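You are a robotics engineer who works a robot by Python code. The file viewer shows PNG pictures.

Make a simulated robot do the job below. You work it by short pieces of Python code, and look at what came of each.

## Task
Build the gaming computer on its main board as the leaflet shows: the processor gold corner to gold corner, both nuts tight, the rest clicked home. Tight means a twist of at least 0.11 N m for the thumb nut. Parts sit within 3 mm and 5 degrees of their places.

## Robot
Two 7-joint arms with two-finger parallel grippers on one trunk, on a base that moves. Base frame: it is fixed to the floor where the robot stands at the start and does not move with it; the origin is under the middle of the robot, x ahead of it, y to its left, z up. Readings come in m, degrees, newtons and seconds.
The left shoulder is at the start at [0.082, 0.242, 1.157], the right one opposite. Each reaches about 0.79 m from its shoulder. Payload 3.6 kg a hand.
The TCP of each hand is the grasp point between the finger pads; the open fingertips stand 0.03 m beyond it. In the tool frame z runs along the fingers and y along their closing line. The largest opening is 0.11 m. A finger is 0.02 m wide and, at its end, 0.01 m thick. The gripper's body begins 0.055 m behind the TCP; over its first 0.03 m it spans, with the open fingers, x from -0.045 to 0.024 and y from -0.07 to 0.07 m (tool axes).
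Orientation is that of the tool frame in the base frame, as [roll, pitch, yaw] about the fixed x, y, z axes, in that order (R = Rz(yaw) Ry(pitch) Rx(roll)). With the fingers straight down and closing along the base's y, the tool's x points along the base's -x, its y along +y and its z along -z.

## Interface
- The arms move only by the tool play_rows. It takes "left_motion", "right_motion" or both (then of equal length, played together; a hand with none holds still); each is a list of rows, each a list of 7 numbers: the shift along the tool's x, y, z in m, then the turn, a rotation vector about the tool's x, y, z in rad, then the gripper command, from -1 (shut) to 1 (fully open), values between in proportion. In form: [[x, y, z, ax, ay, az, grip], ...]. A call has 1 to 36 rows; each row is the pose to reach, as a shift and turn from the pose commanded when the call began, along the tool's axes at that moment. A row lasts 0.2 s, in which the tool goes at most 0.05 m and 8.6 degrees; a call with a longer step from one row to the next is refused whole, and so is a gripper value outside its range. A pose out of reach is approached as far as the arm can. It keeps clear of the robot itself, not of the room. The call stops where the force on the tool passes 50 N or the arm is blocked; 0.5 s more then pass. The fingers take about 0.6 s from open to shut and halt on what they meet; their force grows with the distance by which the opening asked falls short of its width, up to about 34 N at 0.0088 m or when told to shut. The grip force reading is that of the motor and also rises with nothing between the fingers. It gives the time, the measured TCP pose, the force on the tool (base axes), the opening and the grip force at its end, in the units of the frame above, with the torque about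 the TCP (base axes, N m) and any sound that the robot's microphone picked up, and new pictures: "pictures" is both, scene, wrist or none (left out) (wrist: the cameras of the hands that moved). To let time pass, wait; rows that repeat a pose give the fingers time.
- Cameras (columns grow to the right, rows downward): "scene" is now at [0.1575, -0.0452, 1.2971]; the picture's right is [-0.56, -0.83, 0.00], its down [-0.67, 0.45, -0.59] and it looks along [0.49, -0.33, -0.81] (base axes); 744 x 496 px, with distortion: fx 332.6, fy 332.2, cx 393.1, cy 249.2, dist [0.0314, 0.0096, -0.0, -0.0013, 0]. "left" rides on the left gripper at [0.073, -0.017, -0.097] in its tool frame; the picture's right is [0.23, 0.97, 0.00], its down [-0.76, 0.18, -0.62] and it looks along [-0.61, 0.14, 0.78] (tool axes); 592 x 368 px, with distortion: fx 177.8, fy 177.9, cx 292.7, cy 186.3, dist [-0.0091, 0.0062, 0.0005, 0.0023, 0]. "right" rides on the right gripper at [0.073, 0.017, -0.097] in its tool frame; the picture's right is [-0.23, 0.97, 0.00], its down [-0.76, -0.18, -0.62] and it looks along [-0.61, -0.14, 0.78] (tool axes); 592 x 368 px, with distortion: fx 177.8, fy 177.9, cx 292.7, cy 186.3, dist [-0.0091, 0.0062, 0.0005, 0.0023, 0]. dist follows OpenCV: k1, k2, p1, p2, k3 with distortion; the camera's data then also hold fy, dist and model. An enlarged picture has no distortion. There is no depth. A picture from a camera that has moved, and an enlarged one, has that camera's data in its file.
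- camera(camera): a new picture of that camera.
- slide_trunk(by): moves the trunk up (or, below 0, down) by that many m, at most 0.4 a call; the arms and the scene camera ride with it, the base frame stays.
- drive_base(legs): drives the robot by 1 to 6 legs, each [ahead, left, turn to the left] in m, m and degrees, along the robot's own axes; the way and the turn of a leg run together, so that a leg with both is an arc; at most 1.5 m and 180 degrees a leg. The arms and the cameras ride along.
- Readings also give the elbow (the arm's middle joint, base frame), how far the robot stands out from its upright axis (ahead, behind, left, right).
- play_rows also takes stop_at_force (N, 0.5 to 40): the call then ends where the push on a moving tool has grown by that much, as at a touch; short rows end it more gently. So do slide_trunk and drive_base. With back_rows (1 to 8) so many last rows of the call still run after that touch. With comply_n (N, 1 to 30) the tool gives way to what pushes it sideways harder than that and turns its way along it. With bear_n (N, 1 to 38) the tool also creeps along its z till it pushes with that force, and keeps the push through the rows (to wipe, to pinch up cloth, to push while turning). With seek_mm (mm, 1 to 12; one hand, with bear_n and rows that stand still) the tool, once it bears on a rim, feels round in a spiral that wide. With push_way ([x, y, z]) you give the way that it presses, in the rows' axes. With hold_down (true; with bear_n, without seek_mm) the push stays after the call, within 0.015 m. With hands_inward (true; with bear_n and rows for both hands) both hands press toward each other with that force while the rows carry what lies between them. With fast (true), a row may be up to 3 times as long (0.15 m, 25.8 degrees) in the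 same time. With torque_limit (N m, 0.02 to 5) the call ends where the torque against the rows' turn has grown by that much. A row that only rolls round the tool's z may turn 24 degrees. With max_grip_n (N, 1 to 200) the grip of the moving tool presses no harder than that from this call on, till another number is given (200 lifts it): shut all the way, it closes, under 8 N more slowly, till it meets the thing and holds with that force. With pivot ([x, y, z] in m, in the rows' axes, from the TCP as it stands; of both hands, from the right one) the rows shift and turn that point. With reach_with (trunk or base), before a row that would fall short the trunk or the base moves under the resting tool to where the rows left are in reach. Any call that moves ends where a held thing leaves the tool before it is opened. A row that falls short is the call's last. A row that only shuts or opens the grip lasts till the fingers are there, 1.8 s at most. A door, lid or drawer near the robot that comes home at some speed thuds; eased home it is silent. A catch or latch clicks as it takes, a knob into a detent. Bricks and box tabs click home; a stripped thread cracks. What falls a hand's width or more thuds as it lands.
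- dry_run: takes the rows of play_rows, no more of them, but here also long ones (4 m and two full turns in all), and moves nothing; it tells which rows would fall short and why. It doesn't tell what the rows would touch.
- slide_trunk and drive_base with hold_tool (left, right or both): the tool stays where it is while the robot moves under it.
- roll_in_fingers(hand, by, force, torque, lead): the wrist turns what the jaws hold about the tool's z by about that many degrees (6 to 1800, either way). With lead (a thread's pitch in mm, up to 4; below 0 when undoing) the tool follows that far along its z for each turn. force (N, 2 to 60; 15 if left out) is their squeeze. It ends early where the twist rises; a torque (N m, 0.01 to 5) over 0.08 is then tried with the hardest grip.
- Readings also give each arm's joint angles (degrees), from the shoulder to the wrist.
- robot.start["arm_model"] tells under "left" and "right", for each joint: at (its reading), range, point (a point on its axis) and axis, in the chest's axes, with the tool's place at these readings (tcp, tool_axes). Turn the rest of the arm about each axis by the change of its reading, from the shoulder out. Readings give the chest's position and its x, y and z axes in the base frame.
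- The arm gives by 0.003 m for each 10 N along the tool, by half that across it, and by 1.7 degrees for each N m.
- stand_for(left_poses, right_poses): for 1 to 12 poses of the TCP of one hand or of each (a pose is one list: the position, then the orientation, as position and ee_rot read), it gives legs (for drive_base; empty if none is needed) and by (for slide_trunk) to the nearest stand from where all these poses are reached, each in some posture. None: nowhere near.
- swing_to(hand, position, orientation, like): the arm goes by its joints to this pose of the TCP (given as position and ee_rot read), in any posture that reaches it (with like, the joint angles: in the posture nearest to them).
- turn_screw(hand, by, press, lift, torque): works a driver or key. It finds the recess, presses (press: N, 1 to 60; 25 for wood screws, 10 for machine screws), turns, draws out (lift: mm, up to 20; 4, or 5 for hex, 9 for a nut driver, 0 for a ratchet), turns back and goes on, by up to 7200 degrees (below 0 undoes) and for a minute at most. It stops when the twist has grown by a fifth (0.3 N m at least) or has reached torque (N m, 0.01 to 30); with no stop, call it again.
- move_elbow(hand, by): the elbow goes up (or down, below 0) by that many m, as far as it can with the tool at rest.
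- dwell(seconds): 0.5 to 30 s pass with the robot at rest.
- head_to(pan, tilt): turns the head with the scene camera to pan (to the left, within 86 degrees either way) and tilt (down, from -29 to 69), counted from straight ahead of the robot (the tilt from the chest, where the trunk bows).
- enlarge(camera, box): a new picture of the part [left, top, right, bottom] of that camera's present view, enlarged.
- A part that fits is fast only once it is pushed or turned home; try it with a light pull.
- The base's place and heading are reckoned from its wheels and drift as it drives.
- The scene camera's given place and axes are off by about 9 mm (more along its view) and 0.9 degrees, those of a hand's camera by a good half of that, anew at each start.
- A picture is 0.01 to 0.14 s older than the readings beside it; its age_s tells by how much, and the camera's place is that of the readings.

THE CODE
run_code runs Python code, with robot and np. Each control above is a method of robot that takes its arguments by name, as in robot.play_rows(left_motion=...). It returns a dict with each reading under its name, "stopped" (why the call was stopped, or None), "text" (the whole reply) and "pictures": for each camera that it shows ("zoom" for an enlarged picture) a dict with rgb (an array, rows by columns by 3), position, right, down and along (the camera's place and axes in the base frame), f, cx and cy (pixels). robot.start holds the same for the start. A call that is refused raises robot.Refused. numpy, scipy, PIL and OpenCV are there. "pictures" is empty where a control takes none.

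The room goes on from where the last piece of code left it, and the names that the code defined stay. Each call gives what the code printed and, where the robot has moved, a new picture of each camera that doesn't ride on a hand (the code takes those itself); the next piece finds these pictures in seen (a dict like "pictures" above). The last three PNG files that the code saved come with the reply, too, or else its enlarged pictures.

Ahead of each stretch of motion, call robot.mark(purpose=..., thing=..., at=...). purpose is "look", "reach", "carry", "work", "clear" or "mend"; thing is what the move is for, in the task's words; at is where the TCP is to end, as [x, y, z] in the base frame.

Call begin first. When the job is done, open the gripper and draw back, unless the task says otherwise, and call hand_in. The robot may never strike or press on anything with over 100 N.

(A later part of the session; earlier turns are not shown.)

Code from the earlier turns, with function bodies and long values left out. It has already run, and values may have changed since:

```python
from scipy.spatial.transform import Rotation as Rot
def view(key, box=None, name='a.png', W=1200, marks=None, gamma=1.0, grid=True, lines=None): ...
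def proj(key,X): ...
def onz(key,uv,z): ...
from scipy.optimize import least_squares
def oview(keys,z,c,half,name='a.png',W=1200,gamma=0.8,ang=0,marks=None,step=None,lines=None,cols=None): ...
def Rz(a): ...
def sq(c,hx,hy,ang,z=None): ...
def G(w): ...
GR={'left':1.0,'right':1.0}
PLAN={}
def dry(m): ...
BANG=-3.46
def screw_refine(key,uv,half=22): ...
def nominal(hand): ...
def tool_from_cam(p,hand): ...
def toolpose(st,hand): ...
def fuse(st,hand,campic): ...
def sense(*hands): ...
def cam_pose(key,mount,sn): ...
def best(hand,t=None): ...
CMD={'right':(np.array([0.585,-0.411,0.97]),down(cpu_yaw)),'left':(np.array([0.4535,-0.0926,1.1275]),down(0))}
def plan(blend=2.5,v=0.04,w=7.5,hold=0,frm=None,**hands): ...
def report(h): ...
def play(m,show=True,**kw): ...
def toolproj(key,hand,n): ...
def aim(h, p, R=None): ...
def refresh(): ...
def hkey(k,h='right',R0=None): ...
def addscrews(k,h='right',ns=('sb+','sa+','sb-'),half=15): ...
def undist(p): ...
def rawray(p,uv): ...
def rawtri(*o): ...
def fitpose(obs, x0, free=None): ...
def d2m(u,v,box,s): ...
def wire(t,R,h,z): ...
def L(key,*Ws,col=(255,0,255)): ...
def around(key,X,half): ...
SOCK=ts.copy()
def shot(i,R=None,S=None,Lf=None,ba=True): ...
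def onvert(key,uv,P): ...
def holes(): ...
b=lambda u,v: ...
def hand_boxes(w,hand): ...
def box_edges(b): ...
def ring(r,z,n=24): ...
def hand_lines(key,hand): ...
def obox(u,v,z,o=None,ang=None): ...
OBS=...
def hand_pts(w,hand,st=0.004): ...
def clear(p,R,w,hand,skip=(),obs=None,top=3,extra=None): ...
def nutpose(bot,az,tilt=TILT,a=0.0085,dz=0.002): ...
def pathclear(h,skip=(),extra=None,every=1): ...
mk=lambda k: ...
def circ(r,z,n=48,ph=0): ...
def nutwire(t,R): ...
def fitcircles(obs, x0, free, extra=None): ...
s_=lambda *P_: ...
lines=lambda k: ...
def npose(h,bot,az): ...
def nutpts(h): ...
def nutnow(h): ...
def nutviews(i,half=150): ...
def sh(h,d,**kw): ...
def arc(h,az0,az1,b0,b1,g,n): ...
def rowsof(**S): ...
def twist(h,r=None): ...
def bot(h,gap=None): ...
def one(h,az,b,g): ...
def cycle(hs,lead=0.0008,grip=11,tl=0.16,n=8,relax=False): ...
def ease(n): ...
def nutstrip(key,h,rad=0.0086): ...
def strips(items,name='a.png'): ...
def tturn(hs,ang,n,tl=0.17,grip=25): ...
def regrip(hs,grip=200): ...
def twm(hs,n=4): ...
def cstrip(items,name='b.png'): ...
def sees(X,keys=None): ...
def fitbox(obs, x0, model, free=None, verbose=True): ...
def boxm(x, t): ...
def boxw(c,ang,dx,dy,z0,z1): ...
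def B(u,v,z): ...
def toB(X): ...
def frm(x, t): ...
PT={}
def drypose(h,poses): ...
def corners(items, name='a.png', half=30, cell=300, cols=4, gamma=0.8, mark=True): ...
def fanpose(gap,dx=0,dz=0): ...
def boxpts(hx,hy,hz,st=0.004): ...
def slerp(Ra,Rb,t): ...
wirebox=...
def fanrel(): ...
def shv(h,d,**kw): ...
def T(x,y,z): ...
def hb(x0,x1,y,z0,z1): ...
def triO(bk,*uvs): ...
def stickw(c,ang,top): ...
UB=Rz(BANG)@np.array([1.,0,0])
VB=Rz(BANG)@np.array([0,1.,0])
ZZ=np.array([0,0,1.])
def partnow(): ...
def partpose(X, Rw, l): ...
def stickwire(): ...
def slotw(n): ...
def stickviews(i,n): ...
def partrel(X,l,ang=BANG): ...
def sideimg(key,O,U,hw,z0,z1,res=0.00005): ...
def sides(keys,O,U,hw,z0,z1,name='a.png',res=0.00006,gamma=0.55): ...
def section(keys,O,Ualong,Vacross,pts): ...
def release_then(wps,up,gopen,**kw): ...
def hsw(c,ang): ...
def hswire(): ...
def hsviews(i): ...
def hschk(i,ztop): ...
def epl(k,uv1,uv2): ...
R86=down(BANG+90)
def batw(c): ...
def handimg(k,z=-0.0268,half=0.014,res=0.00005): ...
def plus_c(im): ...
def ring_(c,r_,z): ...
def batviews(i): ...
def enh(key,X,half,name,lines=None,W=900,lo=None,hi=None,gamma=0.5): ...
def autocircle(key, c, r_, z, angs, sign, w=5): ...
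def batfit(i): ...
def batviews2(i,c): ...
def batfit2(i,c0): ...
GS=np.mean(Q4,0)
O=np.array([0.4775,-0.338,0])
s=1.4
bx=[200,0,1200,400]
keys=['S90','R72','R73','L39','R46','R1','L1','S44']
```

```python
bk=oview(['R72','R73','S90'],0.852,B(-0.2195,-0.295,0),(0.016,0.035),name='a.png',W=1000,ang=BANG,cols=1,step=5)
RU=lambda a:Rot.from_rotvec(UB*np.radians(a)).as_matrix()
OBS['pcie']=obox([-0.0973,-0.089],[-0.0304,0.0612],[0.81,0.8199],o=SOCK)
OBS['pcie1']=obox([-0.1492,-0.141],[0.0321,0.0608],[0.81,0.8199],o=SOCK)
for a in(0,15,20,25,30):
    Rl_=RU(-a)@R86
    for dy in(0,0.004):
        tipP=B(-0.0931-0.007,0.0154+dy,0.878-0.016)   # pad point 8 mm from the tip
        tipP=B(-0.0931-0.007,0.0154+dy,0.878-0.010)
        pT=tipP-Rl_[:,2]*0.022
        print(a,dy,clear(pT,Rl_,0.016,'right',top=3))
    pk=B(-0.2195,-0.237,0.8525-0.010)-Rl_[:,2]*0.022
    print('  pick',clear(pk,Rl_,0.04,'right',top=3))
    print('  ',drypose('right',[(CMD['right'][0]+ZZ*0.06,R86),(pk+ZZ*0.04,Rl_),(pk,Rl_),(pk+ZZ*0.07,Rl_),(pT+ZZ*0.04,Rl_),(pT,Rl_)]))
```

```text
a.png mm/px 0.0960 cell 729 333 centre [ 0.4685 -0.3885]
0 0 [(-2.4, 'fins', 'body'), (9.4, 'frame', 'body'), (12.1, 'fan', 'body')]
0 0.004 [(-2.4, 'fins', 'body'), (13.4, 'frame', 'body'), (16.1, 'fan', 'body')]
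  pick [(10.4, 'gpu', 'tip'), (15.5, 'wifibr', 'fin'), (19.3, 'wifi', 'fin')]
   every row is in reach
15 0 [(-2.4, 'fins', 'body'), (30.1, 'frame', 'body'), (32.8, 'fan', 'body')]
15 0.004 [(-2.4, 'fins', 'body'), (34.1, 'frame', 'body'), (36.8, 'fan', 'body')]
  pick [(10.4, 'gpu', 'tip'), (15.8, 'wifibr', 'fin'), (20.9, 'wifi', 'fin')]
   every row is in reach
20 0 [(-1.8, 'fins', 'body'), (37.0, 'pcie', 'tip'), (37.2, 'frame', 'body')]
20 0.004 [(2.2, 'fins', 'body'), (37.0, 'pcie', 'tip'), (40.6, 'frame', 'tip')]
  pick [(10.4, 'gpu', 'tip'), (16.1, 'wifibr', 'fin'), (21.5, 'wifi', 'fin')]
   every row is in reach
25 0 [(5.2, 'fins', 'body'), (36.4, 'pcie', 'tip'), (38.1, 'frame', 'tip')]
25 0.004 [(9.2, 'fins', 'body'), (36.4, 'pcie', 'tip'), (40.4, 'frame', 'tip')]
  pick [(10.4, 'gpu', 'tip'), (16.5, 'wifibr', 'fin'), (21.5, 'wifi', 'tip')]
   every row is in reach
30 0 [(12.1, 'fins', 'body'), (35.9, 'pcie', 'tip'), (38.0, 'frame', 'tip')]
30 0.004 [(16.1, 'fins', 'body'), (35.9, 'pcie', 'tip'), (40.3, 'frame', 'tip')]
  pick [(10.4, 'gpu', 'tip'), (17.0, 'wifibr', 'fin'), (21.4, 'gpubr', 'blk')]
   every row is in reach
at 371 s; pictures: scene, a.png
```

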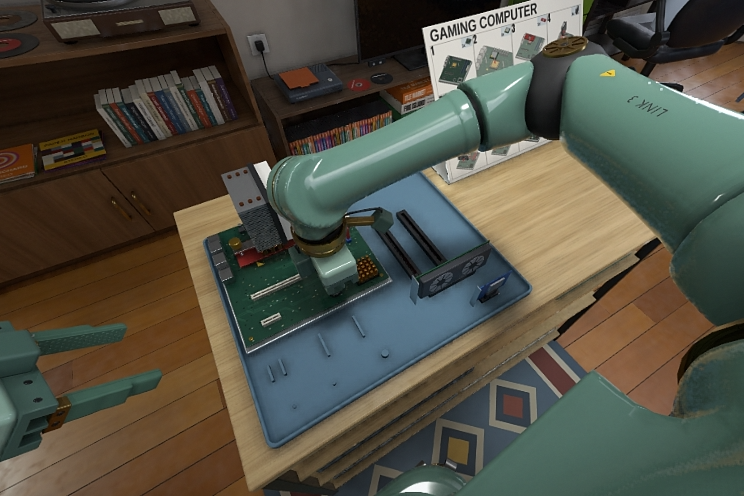

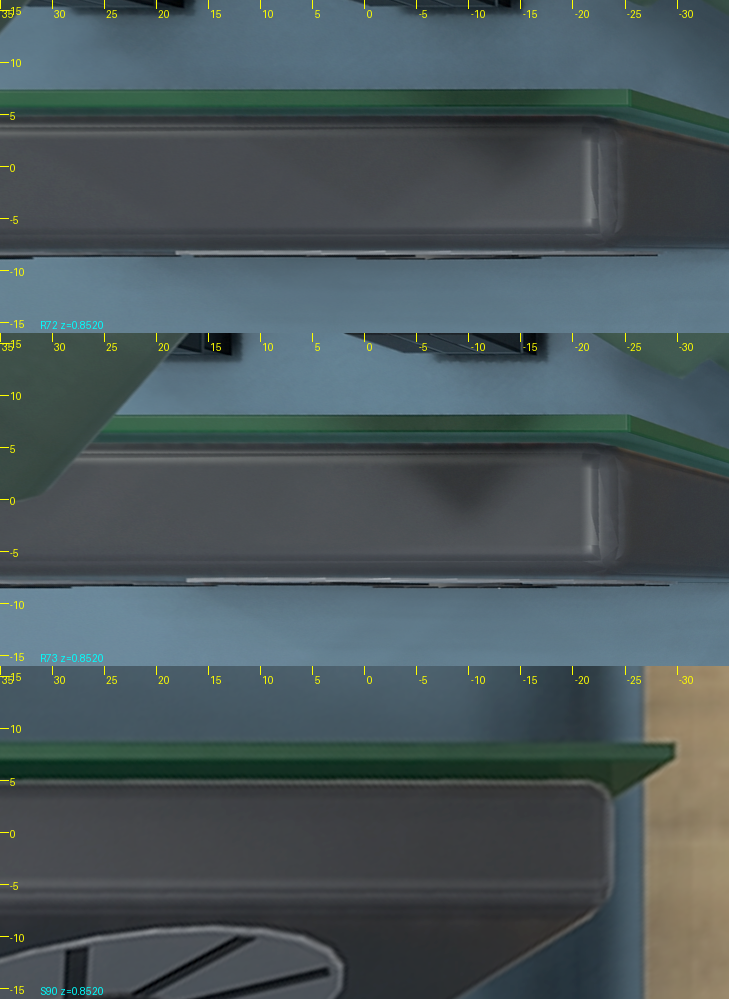

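```python
LEAN=28
RG=RU(-LEAN)@R86
TC=B(-0.2125,-0.23685,0.7885)      # tongue bottom centre in the holder (z assumed)
padP=B(-0.2198,-0.23685+0.002,0.8525-0.010)
PKG=padP-RG[:,2]*0.022
OBS['gpu']=obox([-0.2285,-0.2117],[-0.3221,-0.167],[0.79,0.856],o=SOCK)
p0=CMD['right'][0]
m=plan(right=[dict(p=p0+ZZ*0.03,R=R86,g=GR['right'],v=0.02),dict(p=B(-0.185,-0.15,0.918),R=slerp(R86,RG,0.55),g=G(0.036)),dict(p=PKG+ZZ*0.04,R=RG,g=G(0.038))],blend=2.0)
pathclear('right'); dry(m)
print(np.round([np.r_[toB(s[:3]),s[7]] for s in PLAN['right']],4))
```

```text
right [(1, 2.5, 'bathold', 'tip'), (2, 15.2, 'bathold', 'tip'), (3, 22.4, 'hs', 'tip'), (4, 31.9, 'hs', 'tip'), (5, 25.9, 'gpubr', 'tip'), (6, 15.8, 'gpubr', 'tip'), (7, 20.8, 'gpu', 'tip'), (8, 17.4, 'gpu', 'tip'), (9, 17.8, 'gpu', 'tip')]
rows 9 | every row is in reach
[[-0.1454 -0.0599  0.8482 -0.9636]
 [-0.1459 -0.061   0.861  -0.9563]
 [-0.1514 -0.0735  0.8778 -0.8706]
 [-0.1629 -0.0997  0.8933 -0.6908]
 [-0.1764 -0.1304  0.9073 -0.4897]
 [-0.1906 -0.1618  0.9128 -0.3639]
 [-0.2055 -0.1939  0.9085 -0.324 ]
 [-0.2161 -0.2167  0.9036 -0.3129]
 [-0.2198 -0.2245  0.9019 -0.3091]]
at 371 s; pictures: scene
```

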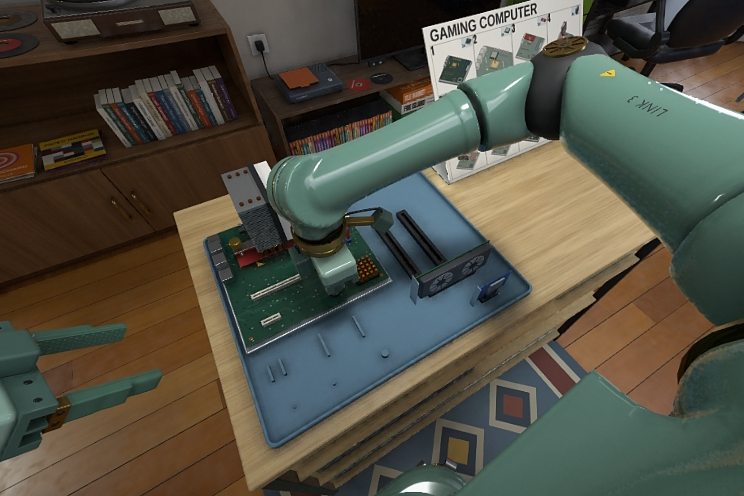

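```python
robot.mark(purpose='reach',thing='graphics card',at=list(PKG))
r=play(m)
shot(91,R=[100,0,500,260],S=[215,150,400,360],Lf=[200,100,420,230])
view('R91',None,'a.png',W=1200,gamma=0.7,lines=L('R91',*boxw(B(-0.2125,-0.2446,0),BANG,0.0016,0.155,0.7955,0.8555)))
view('S91',None,'b.png',W=900,gamma=0.7)
```

```text
t 373.6 stopped: None
  right [0.472, -0.319, 0.8991] [179.7, -27.9, -93.5] F [-0.4, 0.3, 0.0] T [0.02, -0.03, 0.01] w 0.038 0.0 q [109.4, 45.4, -122.5, 129.3, 116.0, -115.0, 36.1]
  >> right joints allow a turn about the tool's z of: [140.0, -230.0]
  right est [ 0.4721 -0.3183  0.8995] cmd [ 0.4725 -0.3182  0.9019] est-cmd mm [-0.38 -0.19 -2.41] deg [ 0.21  0.25 -0.11]
R91 found 0 matched 0 shift mm [0. 0.]
S91 found 77 matched 77 shift mm [0.23 0.04]
L91 found 36 matched 35 shift mm [-0.15  0.35]
a.png box [0, 0, 2404, 1570] scale 0.4992
b.png box [0, 0, 1100, 1257] scale 0.7955
at 374 s; pictures: scene, a.png, b.png
```

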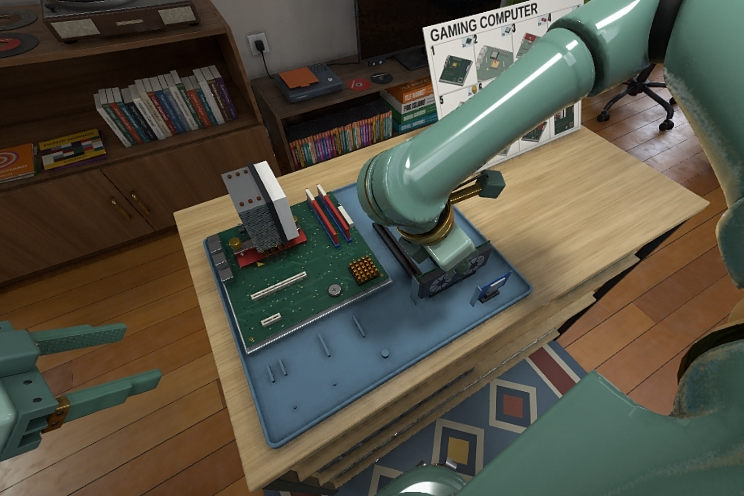

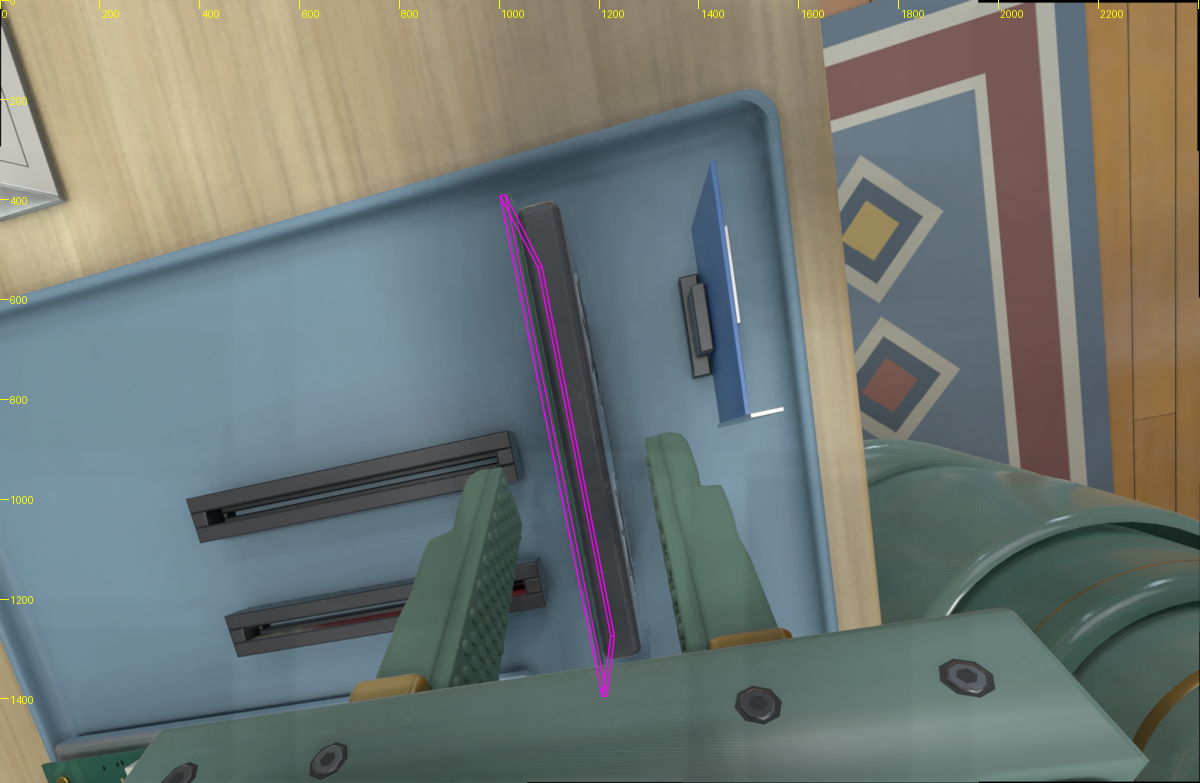

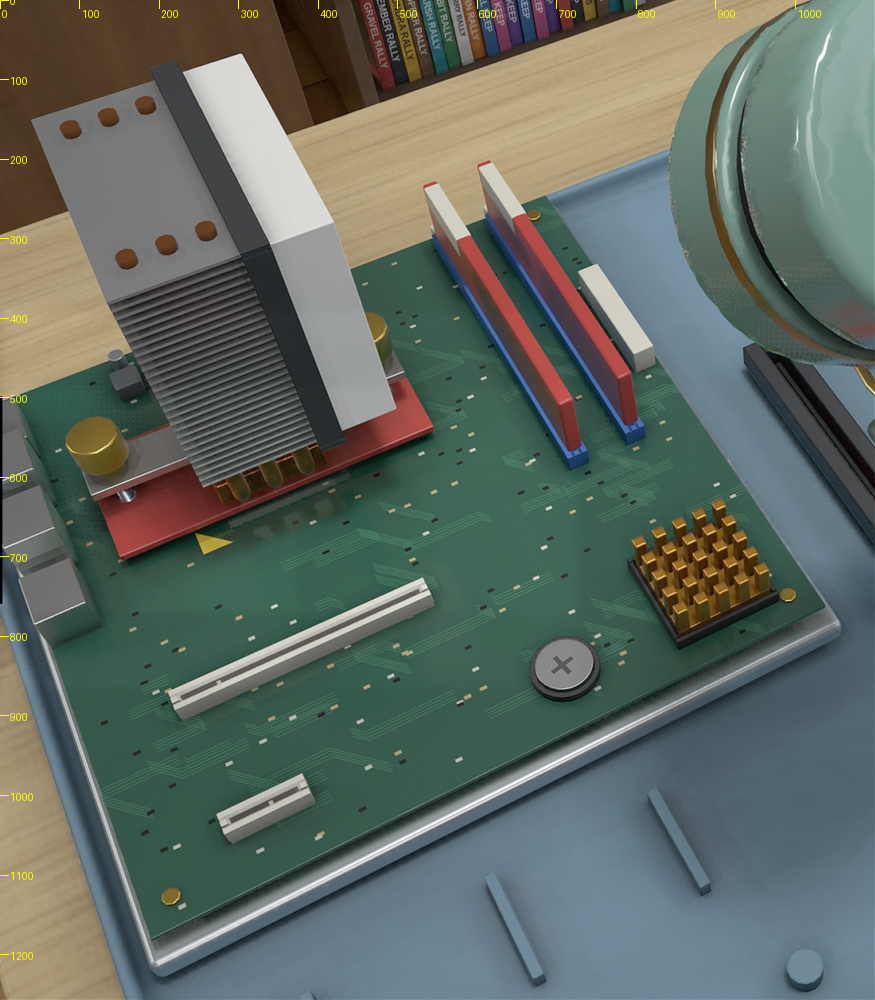

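```python
print([ (j['range']) for j in robot.start['arm_model']['right']['joints']] if 'joints' in robot.start['arm_model']['right'] else robot.start['arm_model']['right'].keys())
t=aim('right',PKG,RG); t['p']=t['p']-ZZ*0.0005
m=plan(right=[dict(**t,g=G(0.026),v=0.02)],blend=1.5)
S=PLAN['right']; c=S[-1].copy(); c[7]=-1
m=rowsof(right=np.vstack([S,S[-1],c,c]))
pathclear('right',skip=('gpu',))
r=play(m)
shot(92,R=[100,0,500,260])
view('R92',None,'a.png',W=1200,gamma=0.7,lines=L('R92',*boxw(B(-0.2125,-0.2446,0),BANG,0.0016,0.155,0.7955,0.8555)))
print(toB(best('right')[0]),toB(PKG))
```

```text
dict_keys(['at', 'range', 'point', 'axis', 'slides', 'tcp', 'tool_axes'])
right [(1, 29.5, 'wifibr', 'tip'), (2, 26.1, 'wifibr', 'tip'), (3, 25.2, 'wifibr', 'fin'), (4, 24.5, 'wifibr', 'fin'), (5, 24.5, 'wifibr', 'fin'), (6, 25.8, 'gpubr', 'blk'), (7, 25.8, 'gpubr', 'blk')]
t 375.4 stopped: None
  right [0.473, -0.3198, 0.8605] [-179.9, -28.2, -93.5] F [0.5, 1.0, -0.7] T [-0.02, 0.0, -0.04] w 0.0145 33.9 q [102.9, 44.2, -123.4, 126.0, 108.5, -112.3, 35.6]
  >> right joints allow a turn about the tool's z of: [140.0, -230.0]
  right est [ 0.4731 -0.3203  0.8601] cmd [ 0.4729 -0.318   0.8638] est-cmd mm [ 0.21 -2.35 -3.74] deg [-0.04  0.2  -0.11]
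R92 found 0 matched 0 shift mm [0. 0.]
a.png box [0, 0, 2404, 1570] scale 0.4992
[-0.2191 -0.2266  0.8601] [-0.2198 -0.2245  0.8619]
at 375 s; pictures: scene, a.png
```

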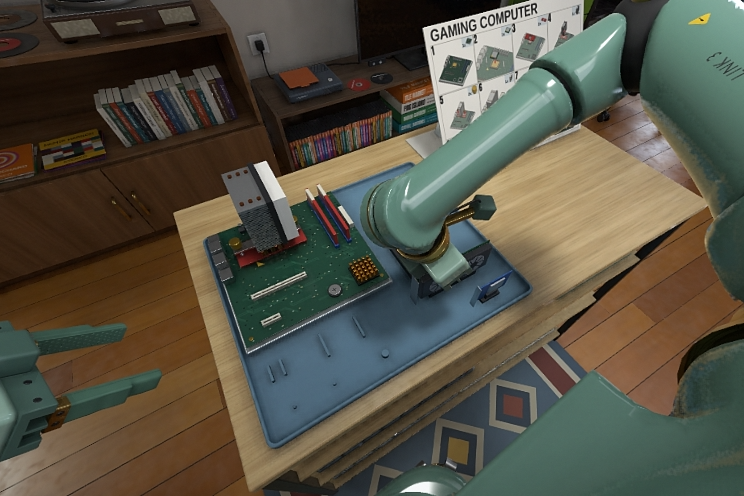

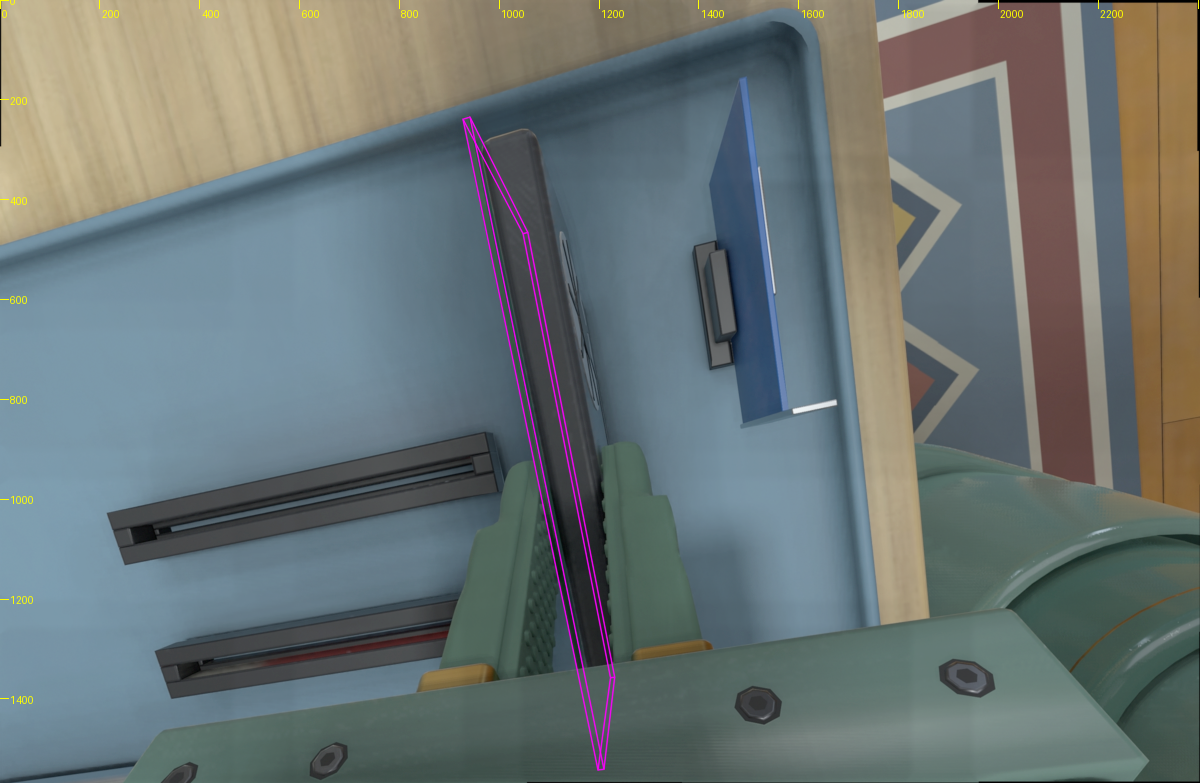

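```python
pe,Re=best('right')
PH=Re.T@(TC-pe); PHR=Re.T@Rz(BANG)
RB=Rz(BANG)
# card parts in its own frame (origin: tongue bottom centre)
GPUB={'tongue':([-.0008,-.04235,0],[.0008,.04235,.007]),'pcb':([-.0008,-.0852,.007],[.0008,.0698,.067]),'shroud':([-.015,-.082,.010],[-.0008,.060,.064]),'br':([-.017,.0698,.007],[.0008,.0708,.077])}
def partpts(BX):
    return np.vstack([boxpts(*((np.array(h)-l)/2))+(np.array(h)+l)/2 for l,h in BX.values()])@PHR.T+PH
def partwire(BX,c,Rn,names=None):
    return [e for n,(l,h) in BX.items() if names is None or n in names for e in wirebox(c+Rn@((np.array(h)+l)/2),Rn,(np.array(h)-l)/2)]
EX=partpts(GPUB)
p0,Rc=CMD['right']
hv=partpose(GS+ZZ*0.014,RB,[0,0,0])
m=plan(right=[dict(p=p0+ZZ*0.018,R=Rc,g=-1,v=0.012),dict(p=p0+ZZ*0.062+VB*0.02+UB*0.012,R=Rc,g=-1,v=0.03),dict(p=hv['p']+ZZ*0.026-VB*0.03-UB*0.014,R=hv['R'],g=-1,v=0.04),dict(p=hv['p']+ZZ*0.002,R=hv['R'],g=-1,v=0.02)],blend=2.0)
pathclear('right',skip=('gpu','gpubr'),extra=EX); dry(m)
print(np.round([toB(s[:3]) for s in PLAN['right']],4))
print(robot.start['arm_model']['right']['range'])
```

```text
right [(1, 6.7, 'floor', 'held'), (2, 16.2, 'floor', 'held'), (3, 30.6, 'holA', 'held'), (4, 44.5, 'holB', 'held'), (5, 40.8, 'hs', 'held'), (6, 29.4, 'hs', 'held'), (7, 26.0, 'hs', 'held'), (8, 27.0, 'hs', 'held'), (9, 29.1, 'fins', 'body'), (10, 21.7, 'fins', 'body'), (11, 19.1, 'fins', 'body'), (12, 16.4, 'fins', 'body'), (13, 15.6, 'fins', 'body')]
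rows 13 | every row is in reach
[[-0.2194 -0.2243  0.8668]
 [-0.219  -0.2236  0.8763]
 [-0.2156 -0.218   0.8948]
 [-0.2077 -0.2036  0.9159]
 [-0.1947 -0.177   0.9262]
 [-0.1782 -0.142   0.9276]
 [-0.1617 -0.1067  0.9286]
 [-0.1451 -0.0713  0.9296]
 [-0.1285 -0.036   0.9306]
 [-0.115  -0.0072  0.9277]
 [-0.1064  0.0114  0.9189]
 [-0.1014  0.022   0.9104]
 [-0.0997  0.0256  0.9075]]
[[-66.0, 170.0], [-23.0, 147.0], [-147.0, 147.0], [2.0, 144.0], [-164.0, 164.0], [-164.0, 164.0], [-172.0, 172.0]]
at 375 s; pictures: scene
```

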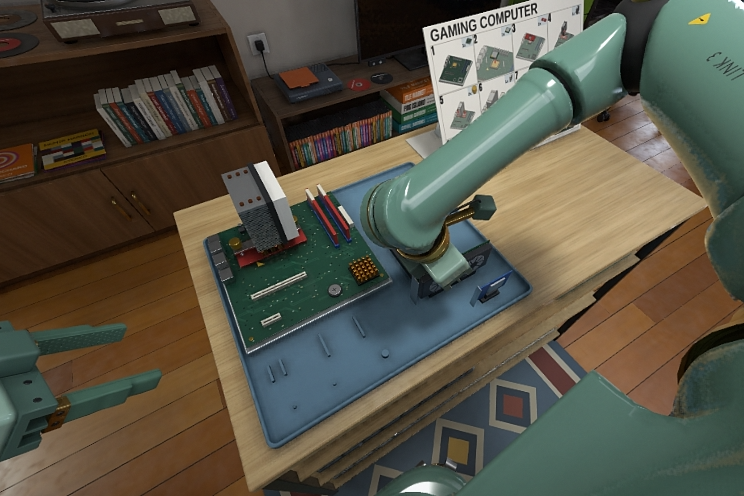

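```python
robot.mark(purpose='carry',thing='graphics card',at=list(partpose(GS-ZZ*0.006,RB,[0,0,0])['p']))
r=play(m)
shot(93,R=[100,0,500,260],S=[215,150,400,360],Lf=[200,100,420,230])
partrel(GS,[0,0,0])
def slotwire(C,ln): return [sq(C,0.0041,ln/2,BANG),sq(C,0.001,ln/2-0.003,BANG)]
def cardviews(i,BX,C,ln,keys='RSL',boxes={}):
    c,Rn=partnow()
    for k,nm in zip(keys,'abc'):
        key=k+str(i); view(key,boxes.get(k),nm+'.png',W=1200,gamma=0.7,lines=L(key,*partwire(BX,c,Rn,[n for n in BX if n!='shroud']))+L(key,*slotwire(C,ln),col=(0,255,255)))
cardviews(93,GPUB,GS,0.0915)
```

```text
t 378.3 stopped: None
  right [0.6067, -0.0769, 0.9071] [-179.9, -28.2, -93.5] F [-0.1, 0.5, -2.2] T [0.0, 0.02, -0.01] w 0.0145 34.0 q [103.0, -3.8, -113.2, 70.3, 134.6, -118.9, 26.0]
  >> right joints allow a turn about the tool's z of: [170.0, -220.0]
  right est [ 0.607  -0.0764  0.9067] cmd [ 0.6074 -0.0757  0.9075] est-cmd mm [-0.39 -0.65 -0.79] deg [ 0.11 -0.02 -0.02]
R93 found 40 matched 39 shift mm [0.59 0.27]
S93 found 51 matched 50 shift mm [0.21 0.01]
L93 found 15 matched 14 shift mm [-0.18  0.37]
part point rel. target mm [ 0.3  -0.27 14.96] rot [ 0.09  0.01 -0.03]
a.png box [0, 0, 2404, 1570] scale 0.4992
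b.png box [0, 0, 1100, 1257] scale 0.7955
c.png box [0, 0, 1322, 792] scale 0.9077
at 378 s; pictures: scene, a.png, b.png, c.png
```

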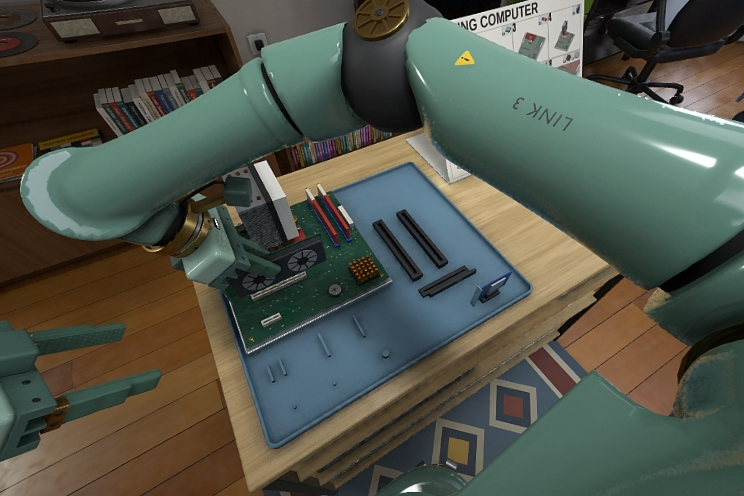

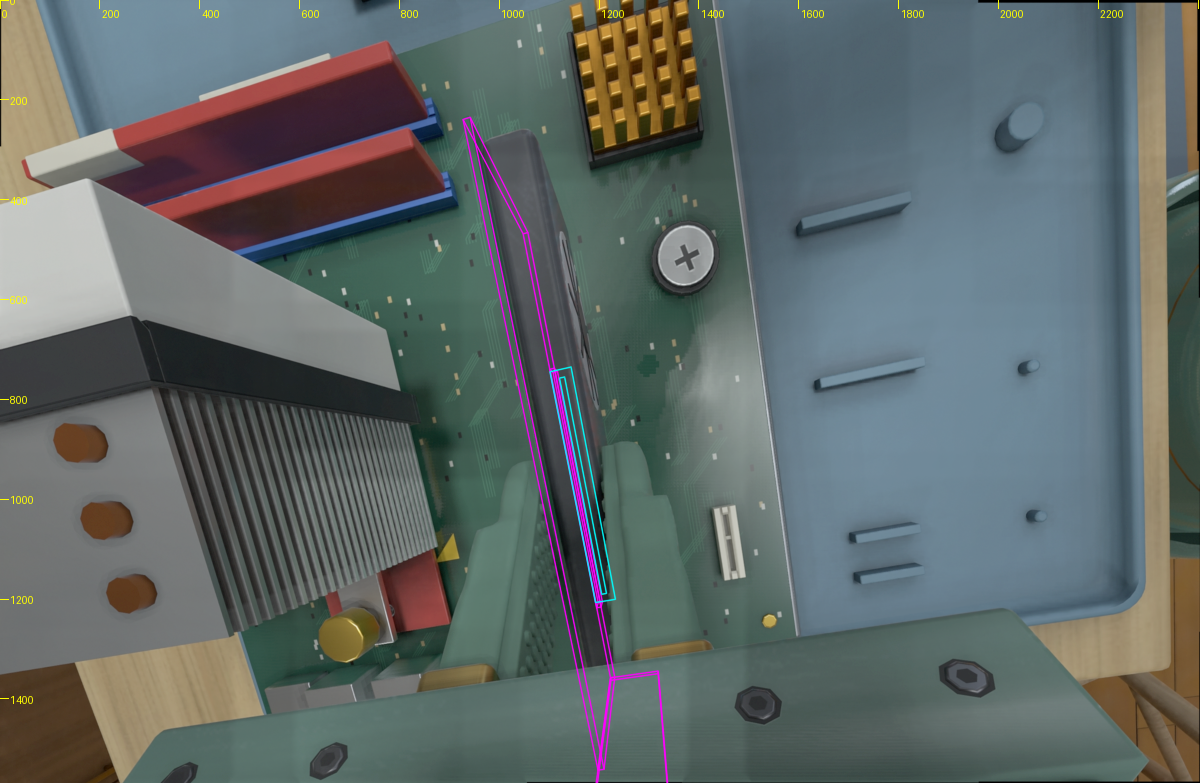

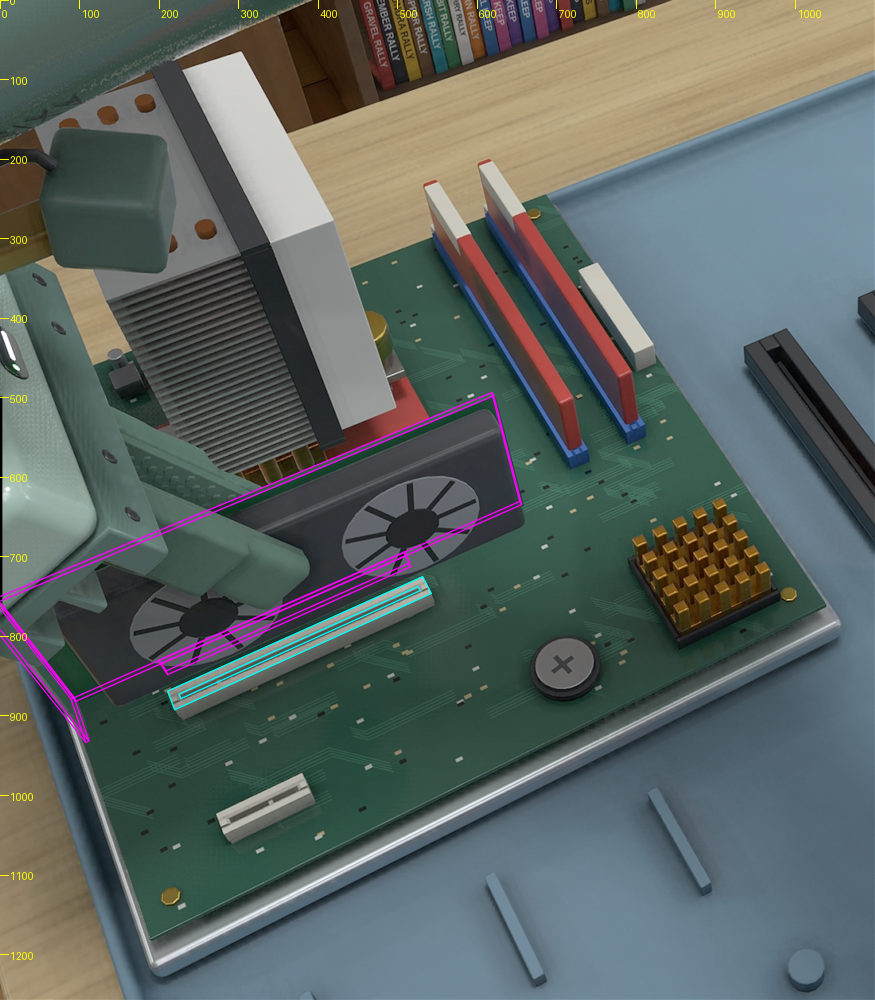

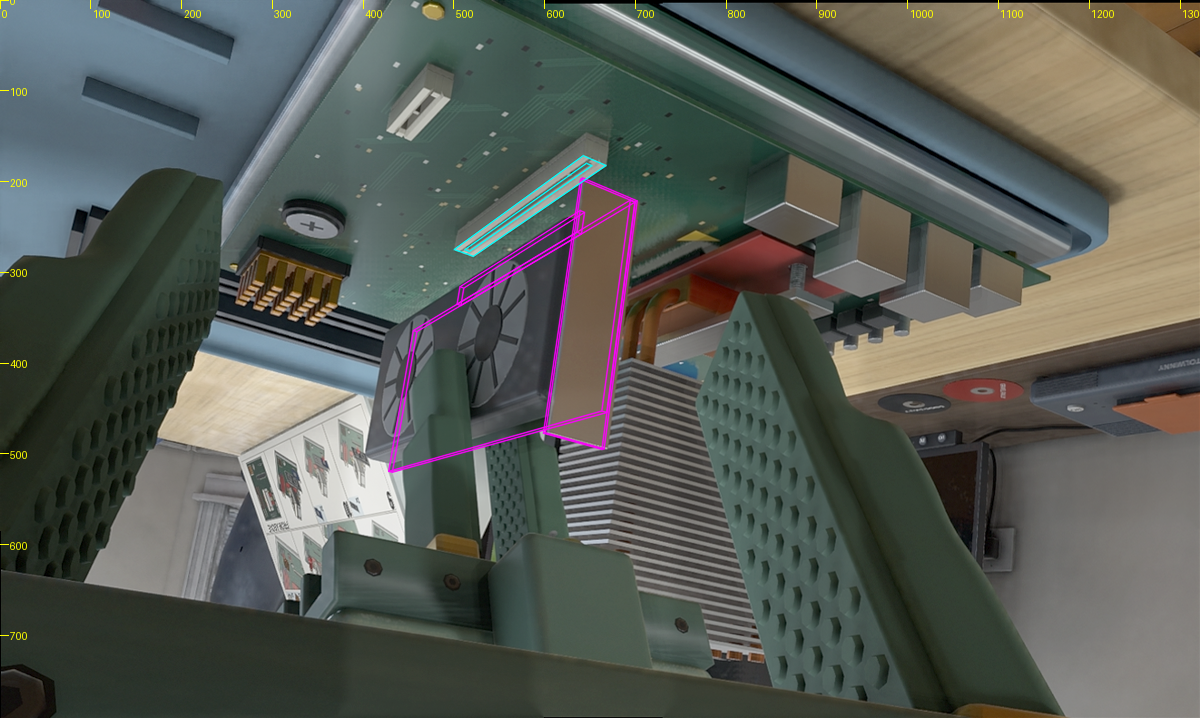

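```python
c,Rn=partnow()
W_=lambda l:c+Rn@np.array(l)
items=[('R93',W_([.0008,-.0852,.067])),('S93',W_([.0008,-.0852,.067])),('L93',W_([-.0008,-.0852,.067])),('S93',W_([-.017,.0708,.007])),
       ('L93',W_([-.017,.0708,.007])),('L93',W_([.0008,.0708,.007])),('L93',W_([-.017,.0708,.077])),('L93',W_([.0008,.0708,.077]))]
c0_=TC
W0=lambda l:TC+RB@np.array(l)
items+=[('R91',W0([.0008,-.0852,.067])),('S90',W0([.0008,-.0852,.067])),('S90',W0([-.017,.0708,.007])),('S90',W0([.0008,.0708,.007]))]
cf=corners(items,half=15,cell=300,cols=4)
view('L93',[480,120,760,340],'b.png',W=1200,gamma=0.7,lines=L('L93',*partwire(GPUB,c,Rn,['tongue']))+L('L93',*slotwire(GS,0.0915)[:1],col=(0,255,255)))
```

```text
b.png box [480, 120, 760, 340] scale 4.2857
at 378 s; pictures: a.png, b.png
```

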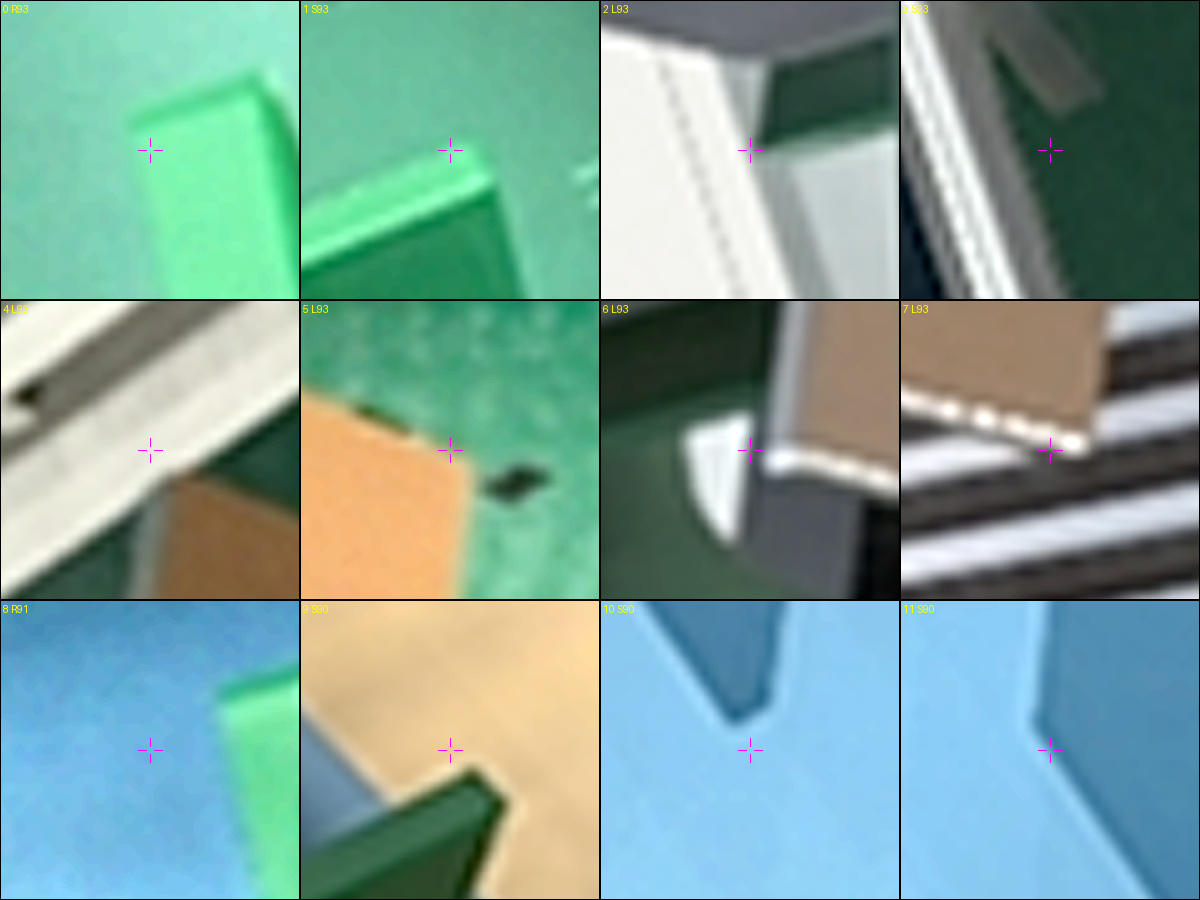

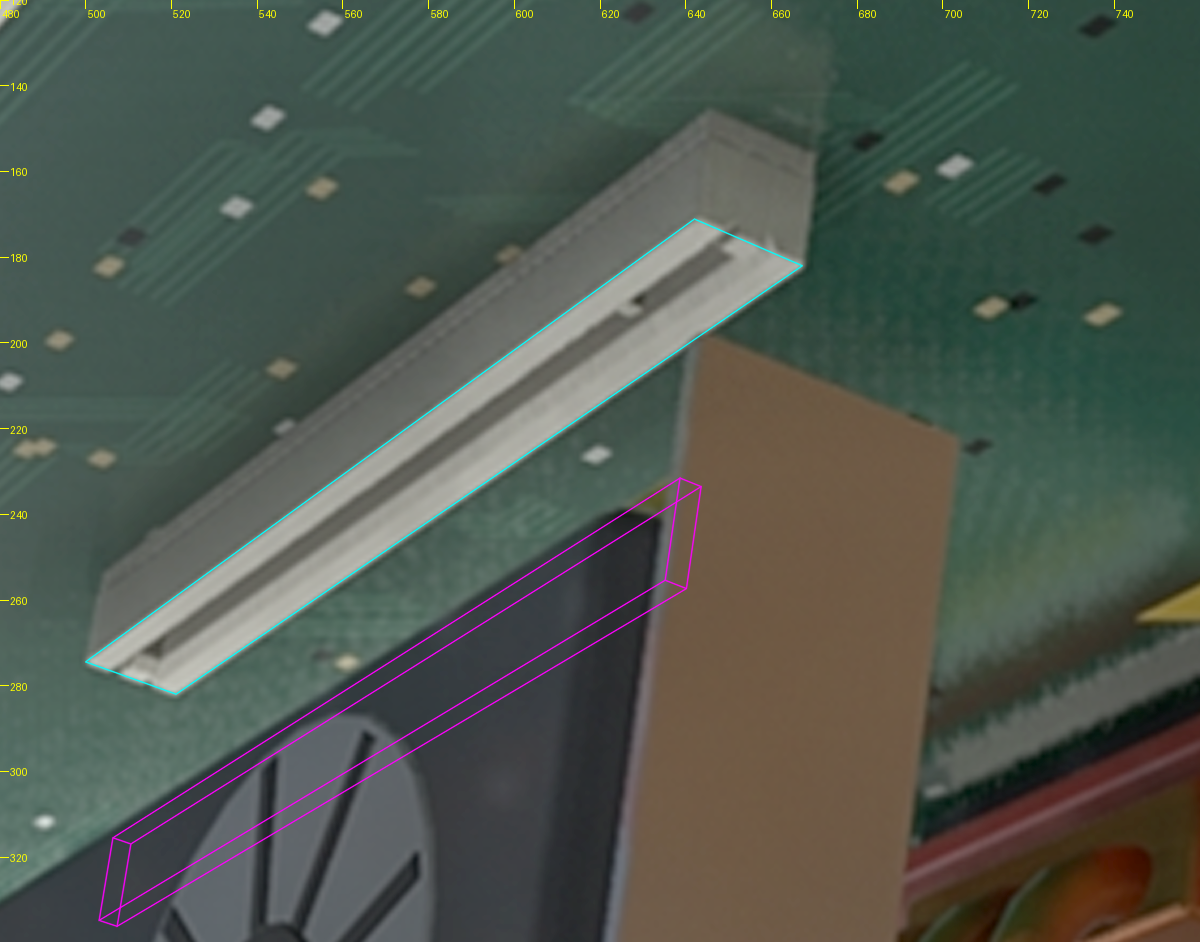

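```python
cl=[((127,118),[.0008,-.0852,.067]),((258,70),[-.0008,-.0852,.067]),((472,138),[.0008,-.0852,.067]),((497,183),[-.0008,-.0852,.067]),((760,148),[-.0008,-.0852,.067]),
    ((1061,115),[-.0163,.0708,.007]),((178,476),[-.0163,.0708,.007]),((474,468),[.0013,.0708,.007]),((790,452),[-.0163,.0708,.077]),((1094,440),[.0013,.0708,.077])]
ob=[(cf(*uv)[1],np.array(l),cf(*uv)[2]) for uv,l in cl]
c,Rn=partnow()
def cardfit(ob,c,Rn,sig=(1.5e-3,0.5)):
    def mod(x,l): return c+RB@x[:3]+Rot.from_rotvec(RB@x[3:]).as_matrix()@Rn@l
    def f(x): return np.r_[np.concatenate([(proj(k,mod(x,l))-uv)/1.2 for k,l,uv in ob]),x[:3]/sig[0],np.degrees(x[3:])/sig[1]]
    s=least_squares(f,np.zeros(6),x_scale=1e-3); x=s.x
    print('res px',np.round(s.fun[:-6]*1.2,1)); print('shift mm',np.round(x[:3]*1e3,2),'rot',np.round(np.degrees(x[3:]),2))
    return c+RB@x[:3],Rot.from_rotvec(RB@x[3:]).as_matrix()@Rn
c2,R2=cardfit(ob,c,Rn)
for e in(-.04235,0,.04235): print(np.round(RB.T@(c2+R2@np.array([0,e,0])-GS)*1e3,2))
# top edge of the PCB in the wrist picture and slot in the scene picture
bk=oview(['R93'],float(c2[2]+0.067),GS,(0.012,0.09),name='a.png',W=1500,ang=BANG,step=5,gamma=0.6,lines=[(w_,(255,0,255)) for w_ in partwire(GPUB,c2,R2,['pcb'])[:1]])
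bk=oview(['S93','L93'],0.8199,GS,(0.008,0.05),name='b.png',W=1500,ang=BANG,step=5,gamma=0.8,cols=1,lines=[(slotwire(GS,0.0915)[0],(0,255,255))])
```

```text
res px [-0.6 -0.3  0.4  0.3 -0.4  0.3 -0.4 -0.  -0.7 -0.2  0.3 -0.8  0.4 -1.1 -0.3 -0.9  0.5  0.4 -1.1  1.1]
shift mm [ 0.31 -0.6  -0.32] rot [-0.02  0.19 -0.16]
[  0.47 -43.22  14.59]
[ 0.61 -0.87 14.64]
[ 0.76 41.48 14.69]
a.png mm/px 0.1200 cell 1500 200 centre [ 0.6134 -0.0863]
b.png mm/px 0.0667 cell 1500 240 centre [ 0.6134 -0.0863]
at 378 s; pictures: a.png, b.png
```

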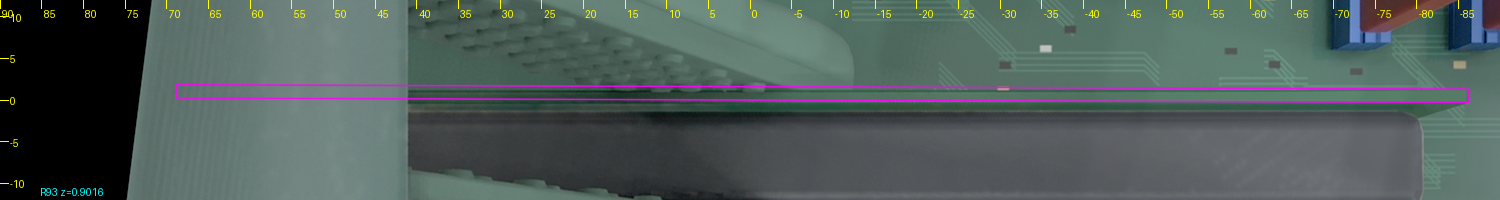

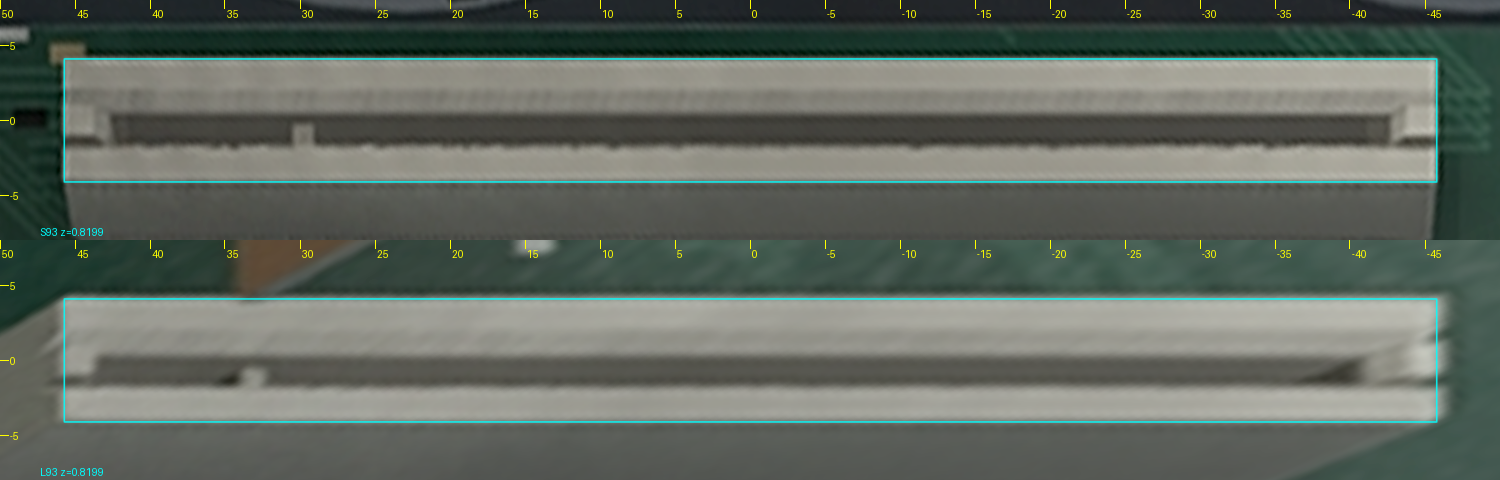

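```python
pe,Re=best('right')
cm=c*0.4+c2*0.6; Rm=slerp(Rn,R2,0.4)
PH=Re.T@(cm-pe); PHR=Re.T@Rm
t=partpose(GS+ZZ*0.0015,RB,[0,0,0]); t=aim('right',t['p'],t['R'])
m=plan(right=[dict(**t,g=-1,v=0.006)],blend=1.0,hold=1)
r=play(m)
shot(94,R=[100,0,500,260],S=[215,150,400,360],Lf=[200,100,420,230])
partrel(GS,[0,0,0])
c,Rn=partnow()
view('L94',[480,120,760,340],'b.png',W=1200,gamma=0.7,lines=L('L94',*partwire(GPUB,c,Rn,['tongue']))+L('L94',*slotwire(GS,0.0915)[:1],col=(0,255,255)))
view('L94',None,'a.png',W=1200,gamma=0.7)
print(clear(*best('right'),0.0145,'right',skip=('gpu','gpubr')))
```

```text
t 379.5 stopped: None
  right [0.6061, -0.0772, 0.8929] [-179.6, -28.1, -93.8] F [2.6, -0.1, 1.0] T [0.06, -0.16, -0.03] w 0.0145 33.7 q [101.3, -3.9, -113.5, 69.9, 132.4, -117.7, 25.8]
  >> right joints allow a turn about the tool's z of: [170.0, -220.0]
  right est [ 0.6073 -0.0763  0.8928] cmd [ 0.6069 -0.075   0.8942] est-cmd mm [ 0.4  -1.38 -1.38] deg [ 0.2  -0.21 -0.2 ]
R94 found 37 matched 36 shift mm [-0.03 -0.01]
S94 found 53 matched 52 shift mm [ 0.15 -0.05]
L94 found 14 matched 14 shift mm [-0.1   0.17]
part point rel. target mm [ 0.3  -0.81  1.32] rot [ 0.14 -0.2  -0.14]
b.png box [480, 120, 760, 340] scale 4.2857
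a.png box [0, 0, 1322, 792] scale 0.9077
[(8.7, 'fins', 'body'), (38.0, 'frame', 'tip'), (41.8, 'pcie', 'tip')]
at 380 s; pictures: scene, b.png, a.png
```

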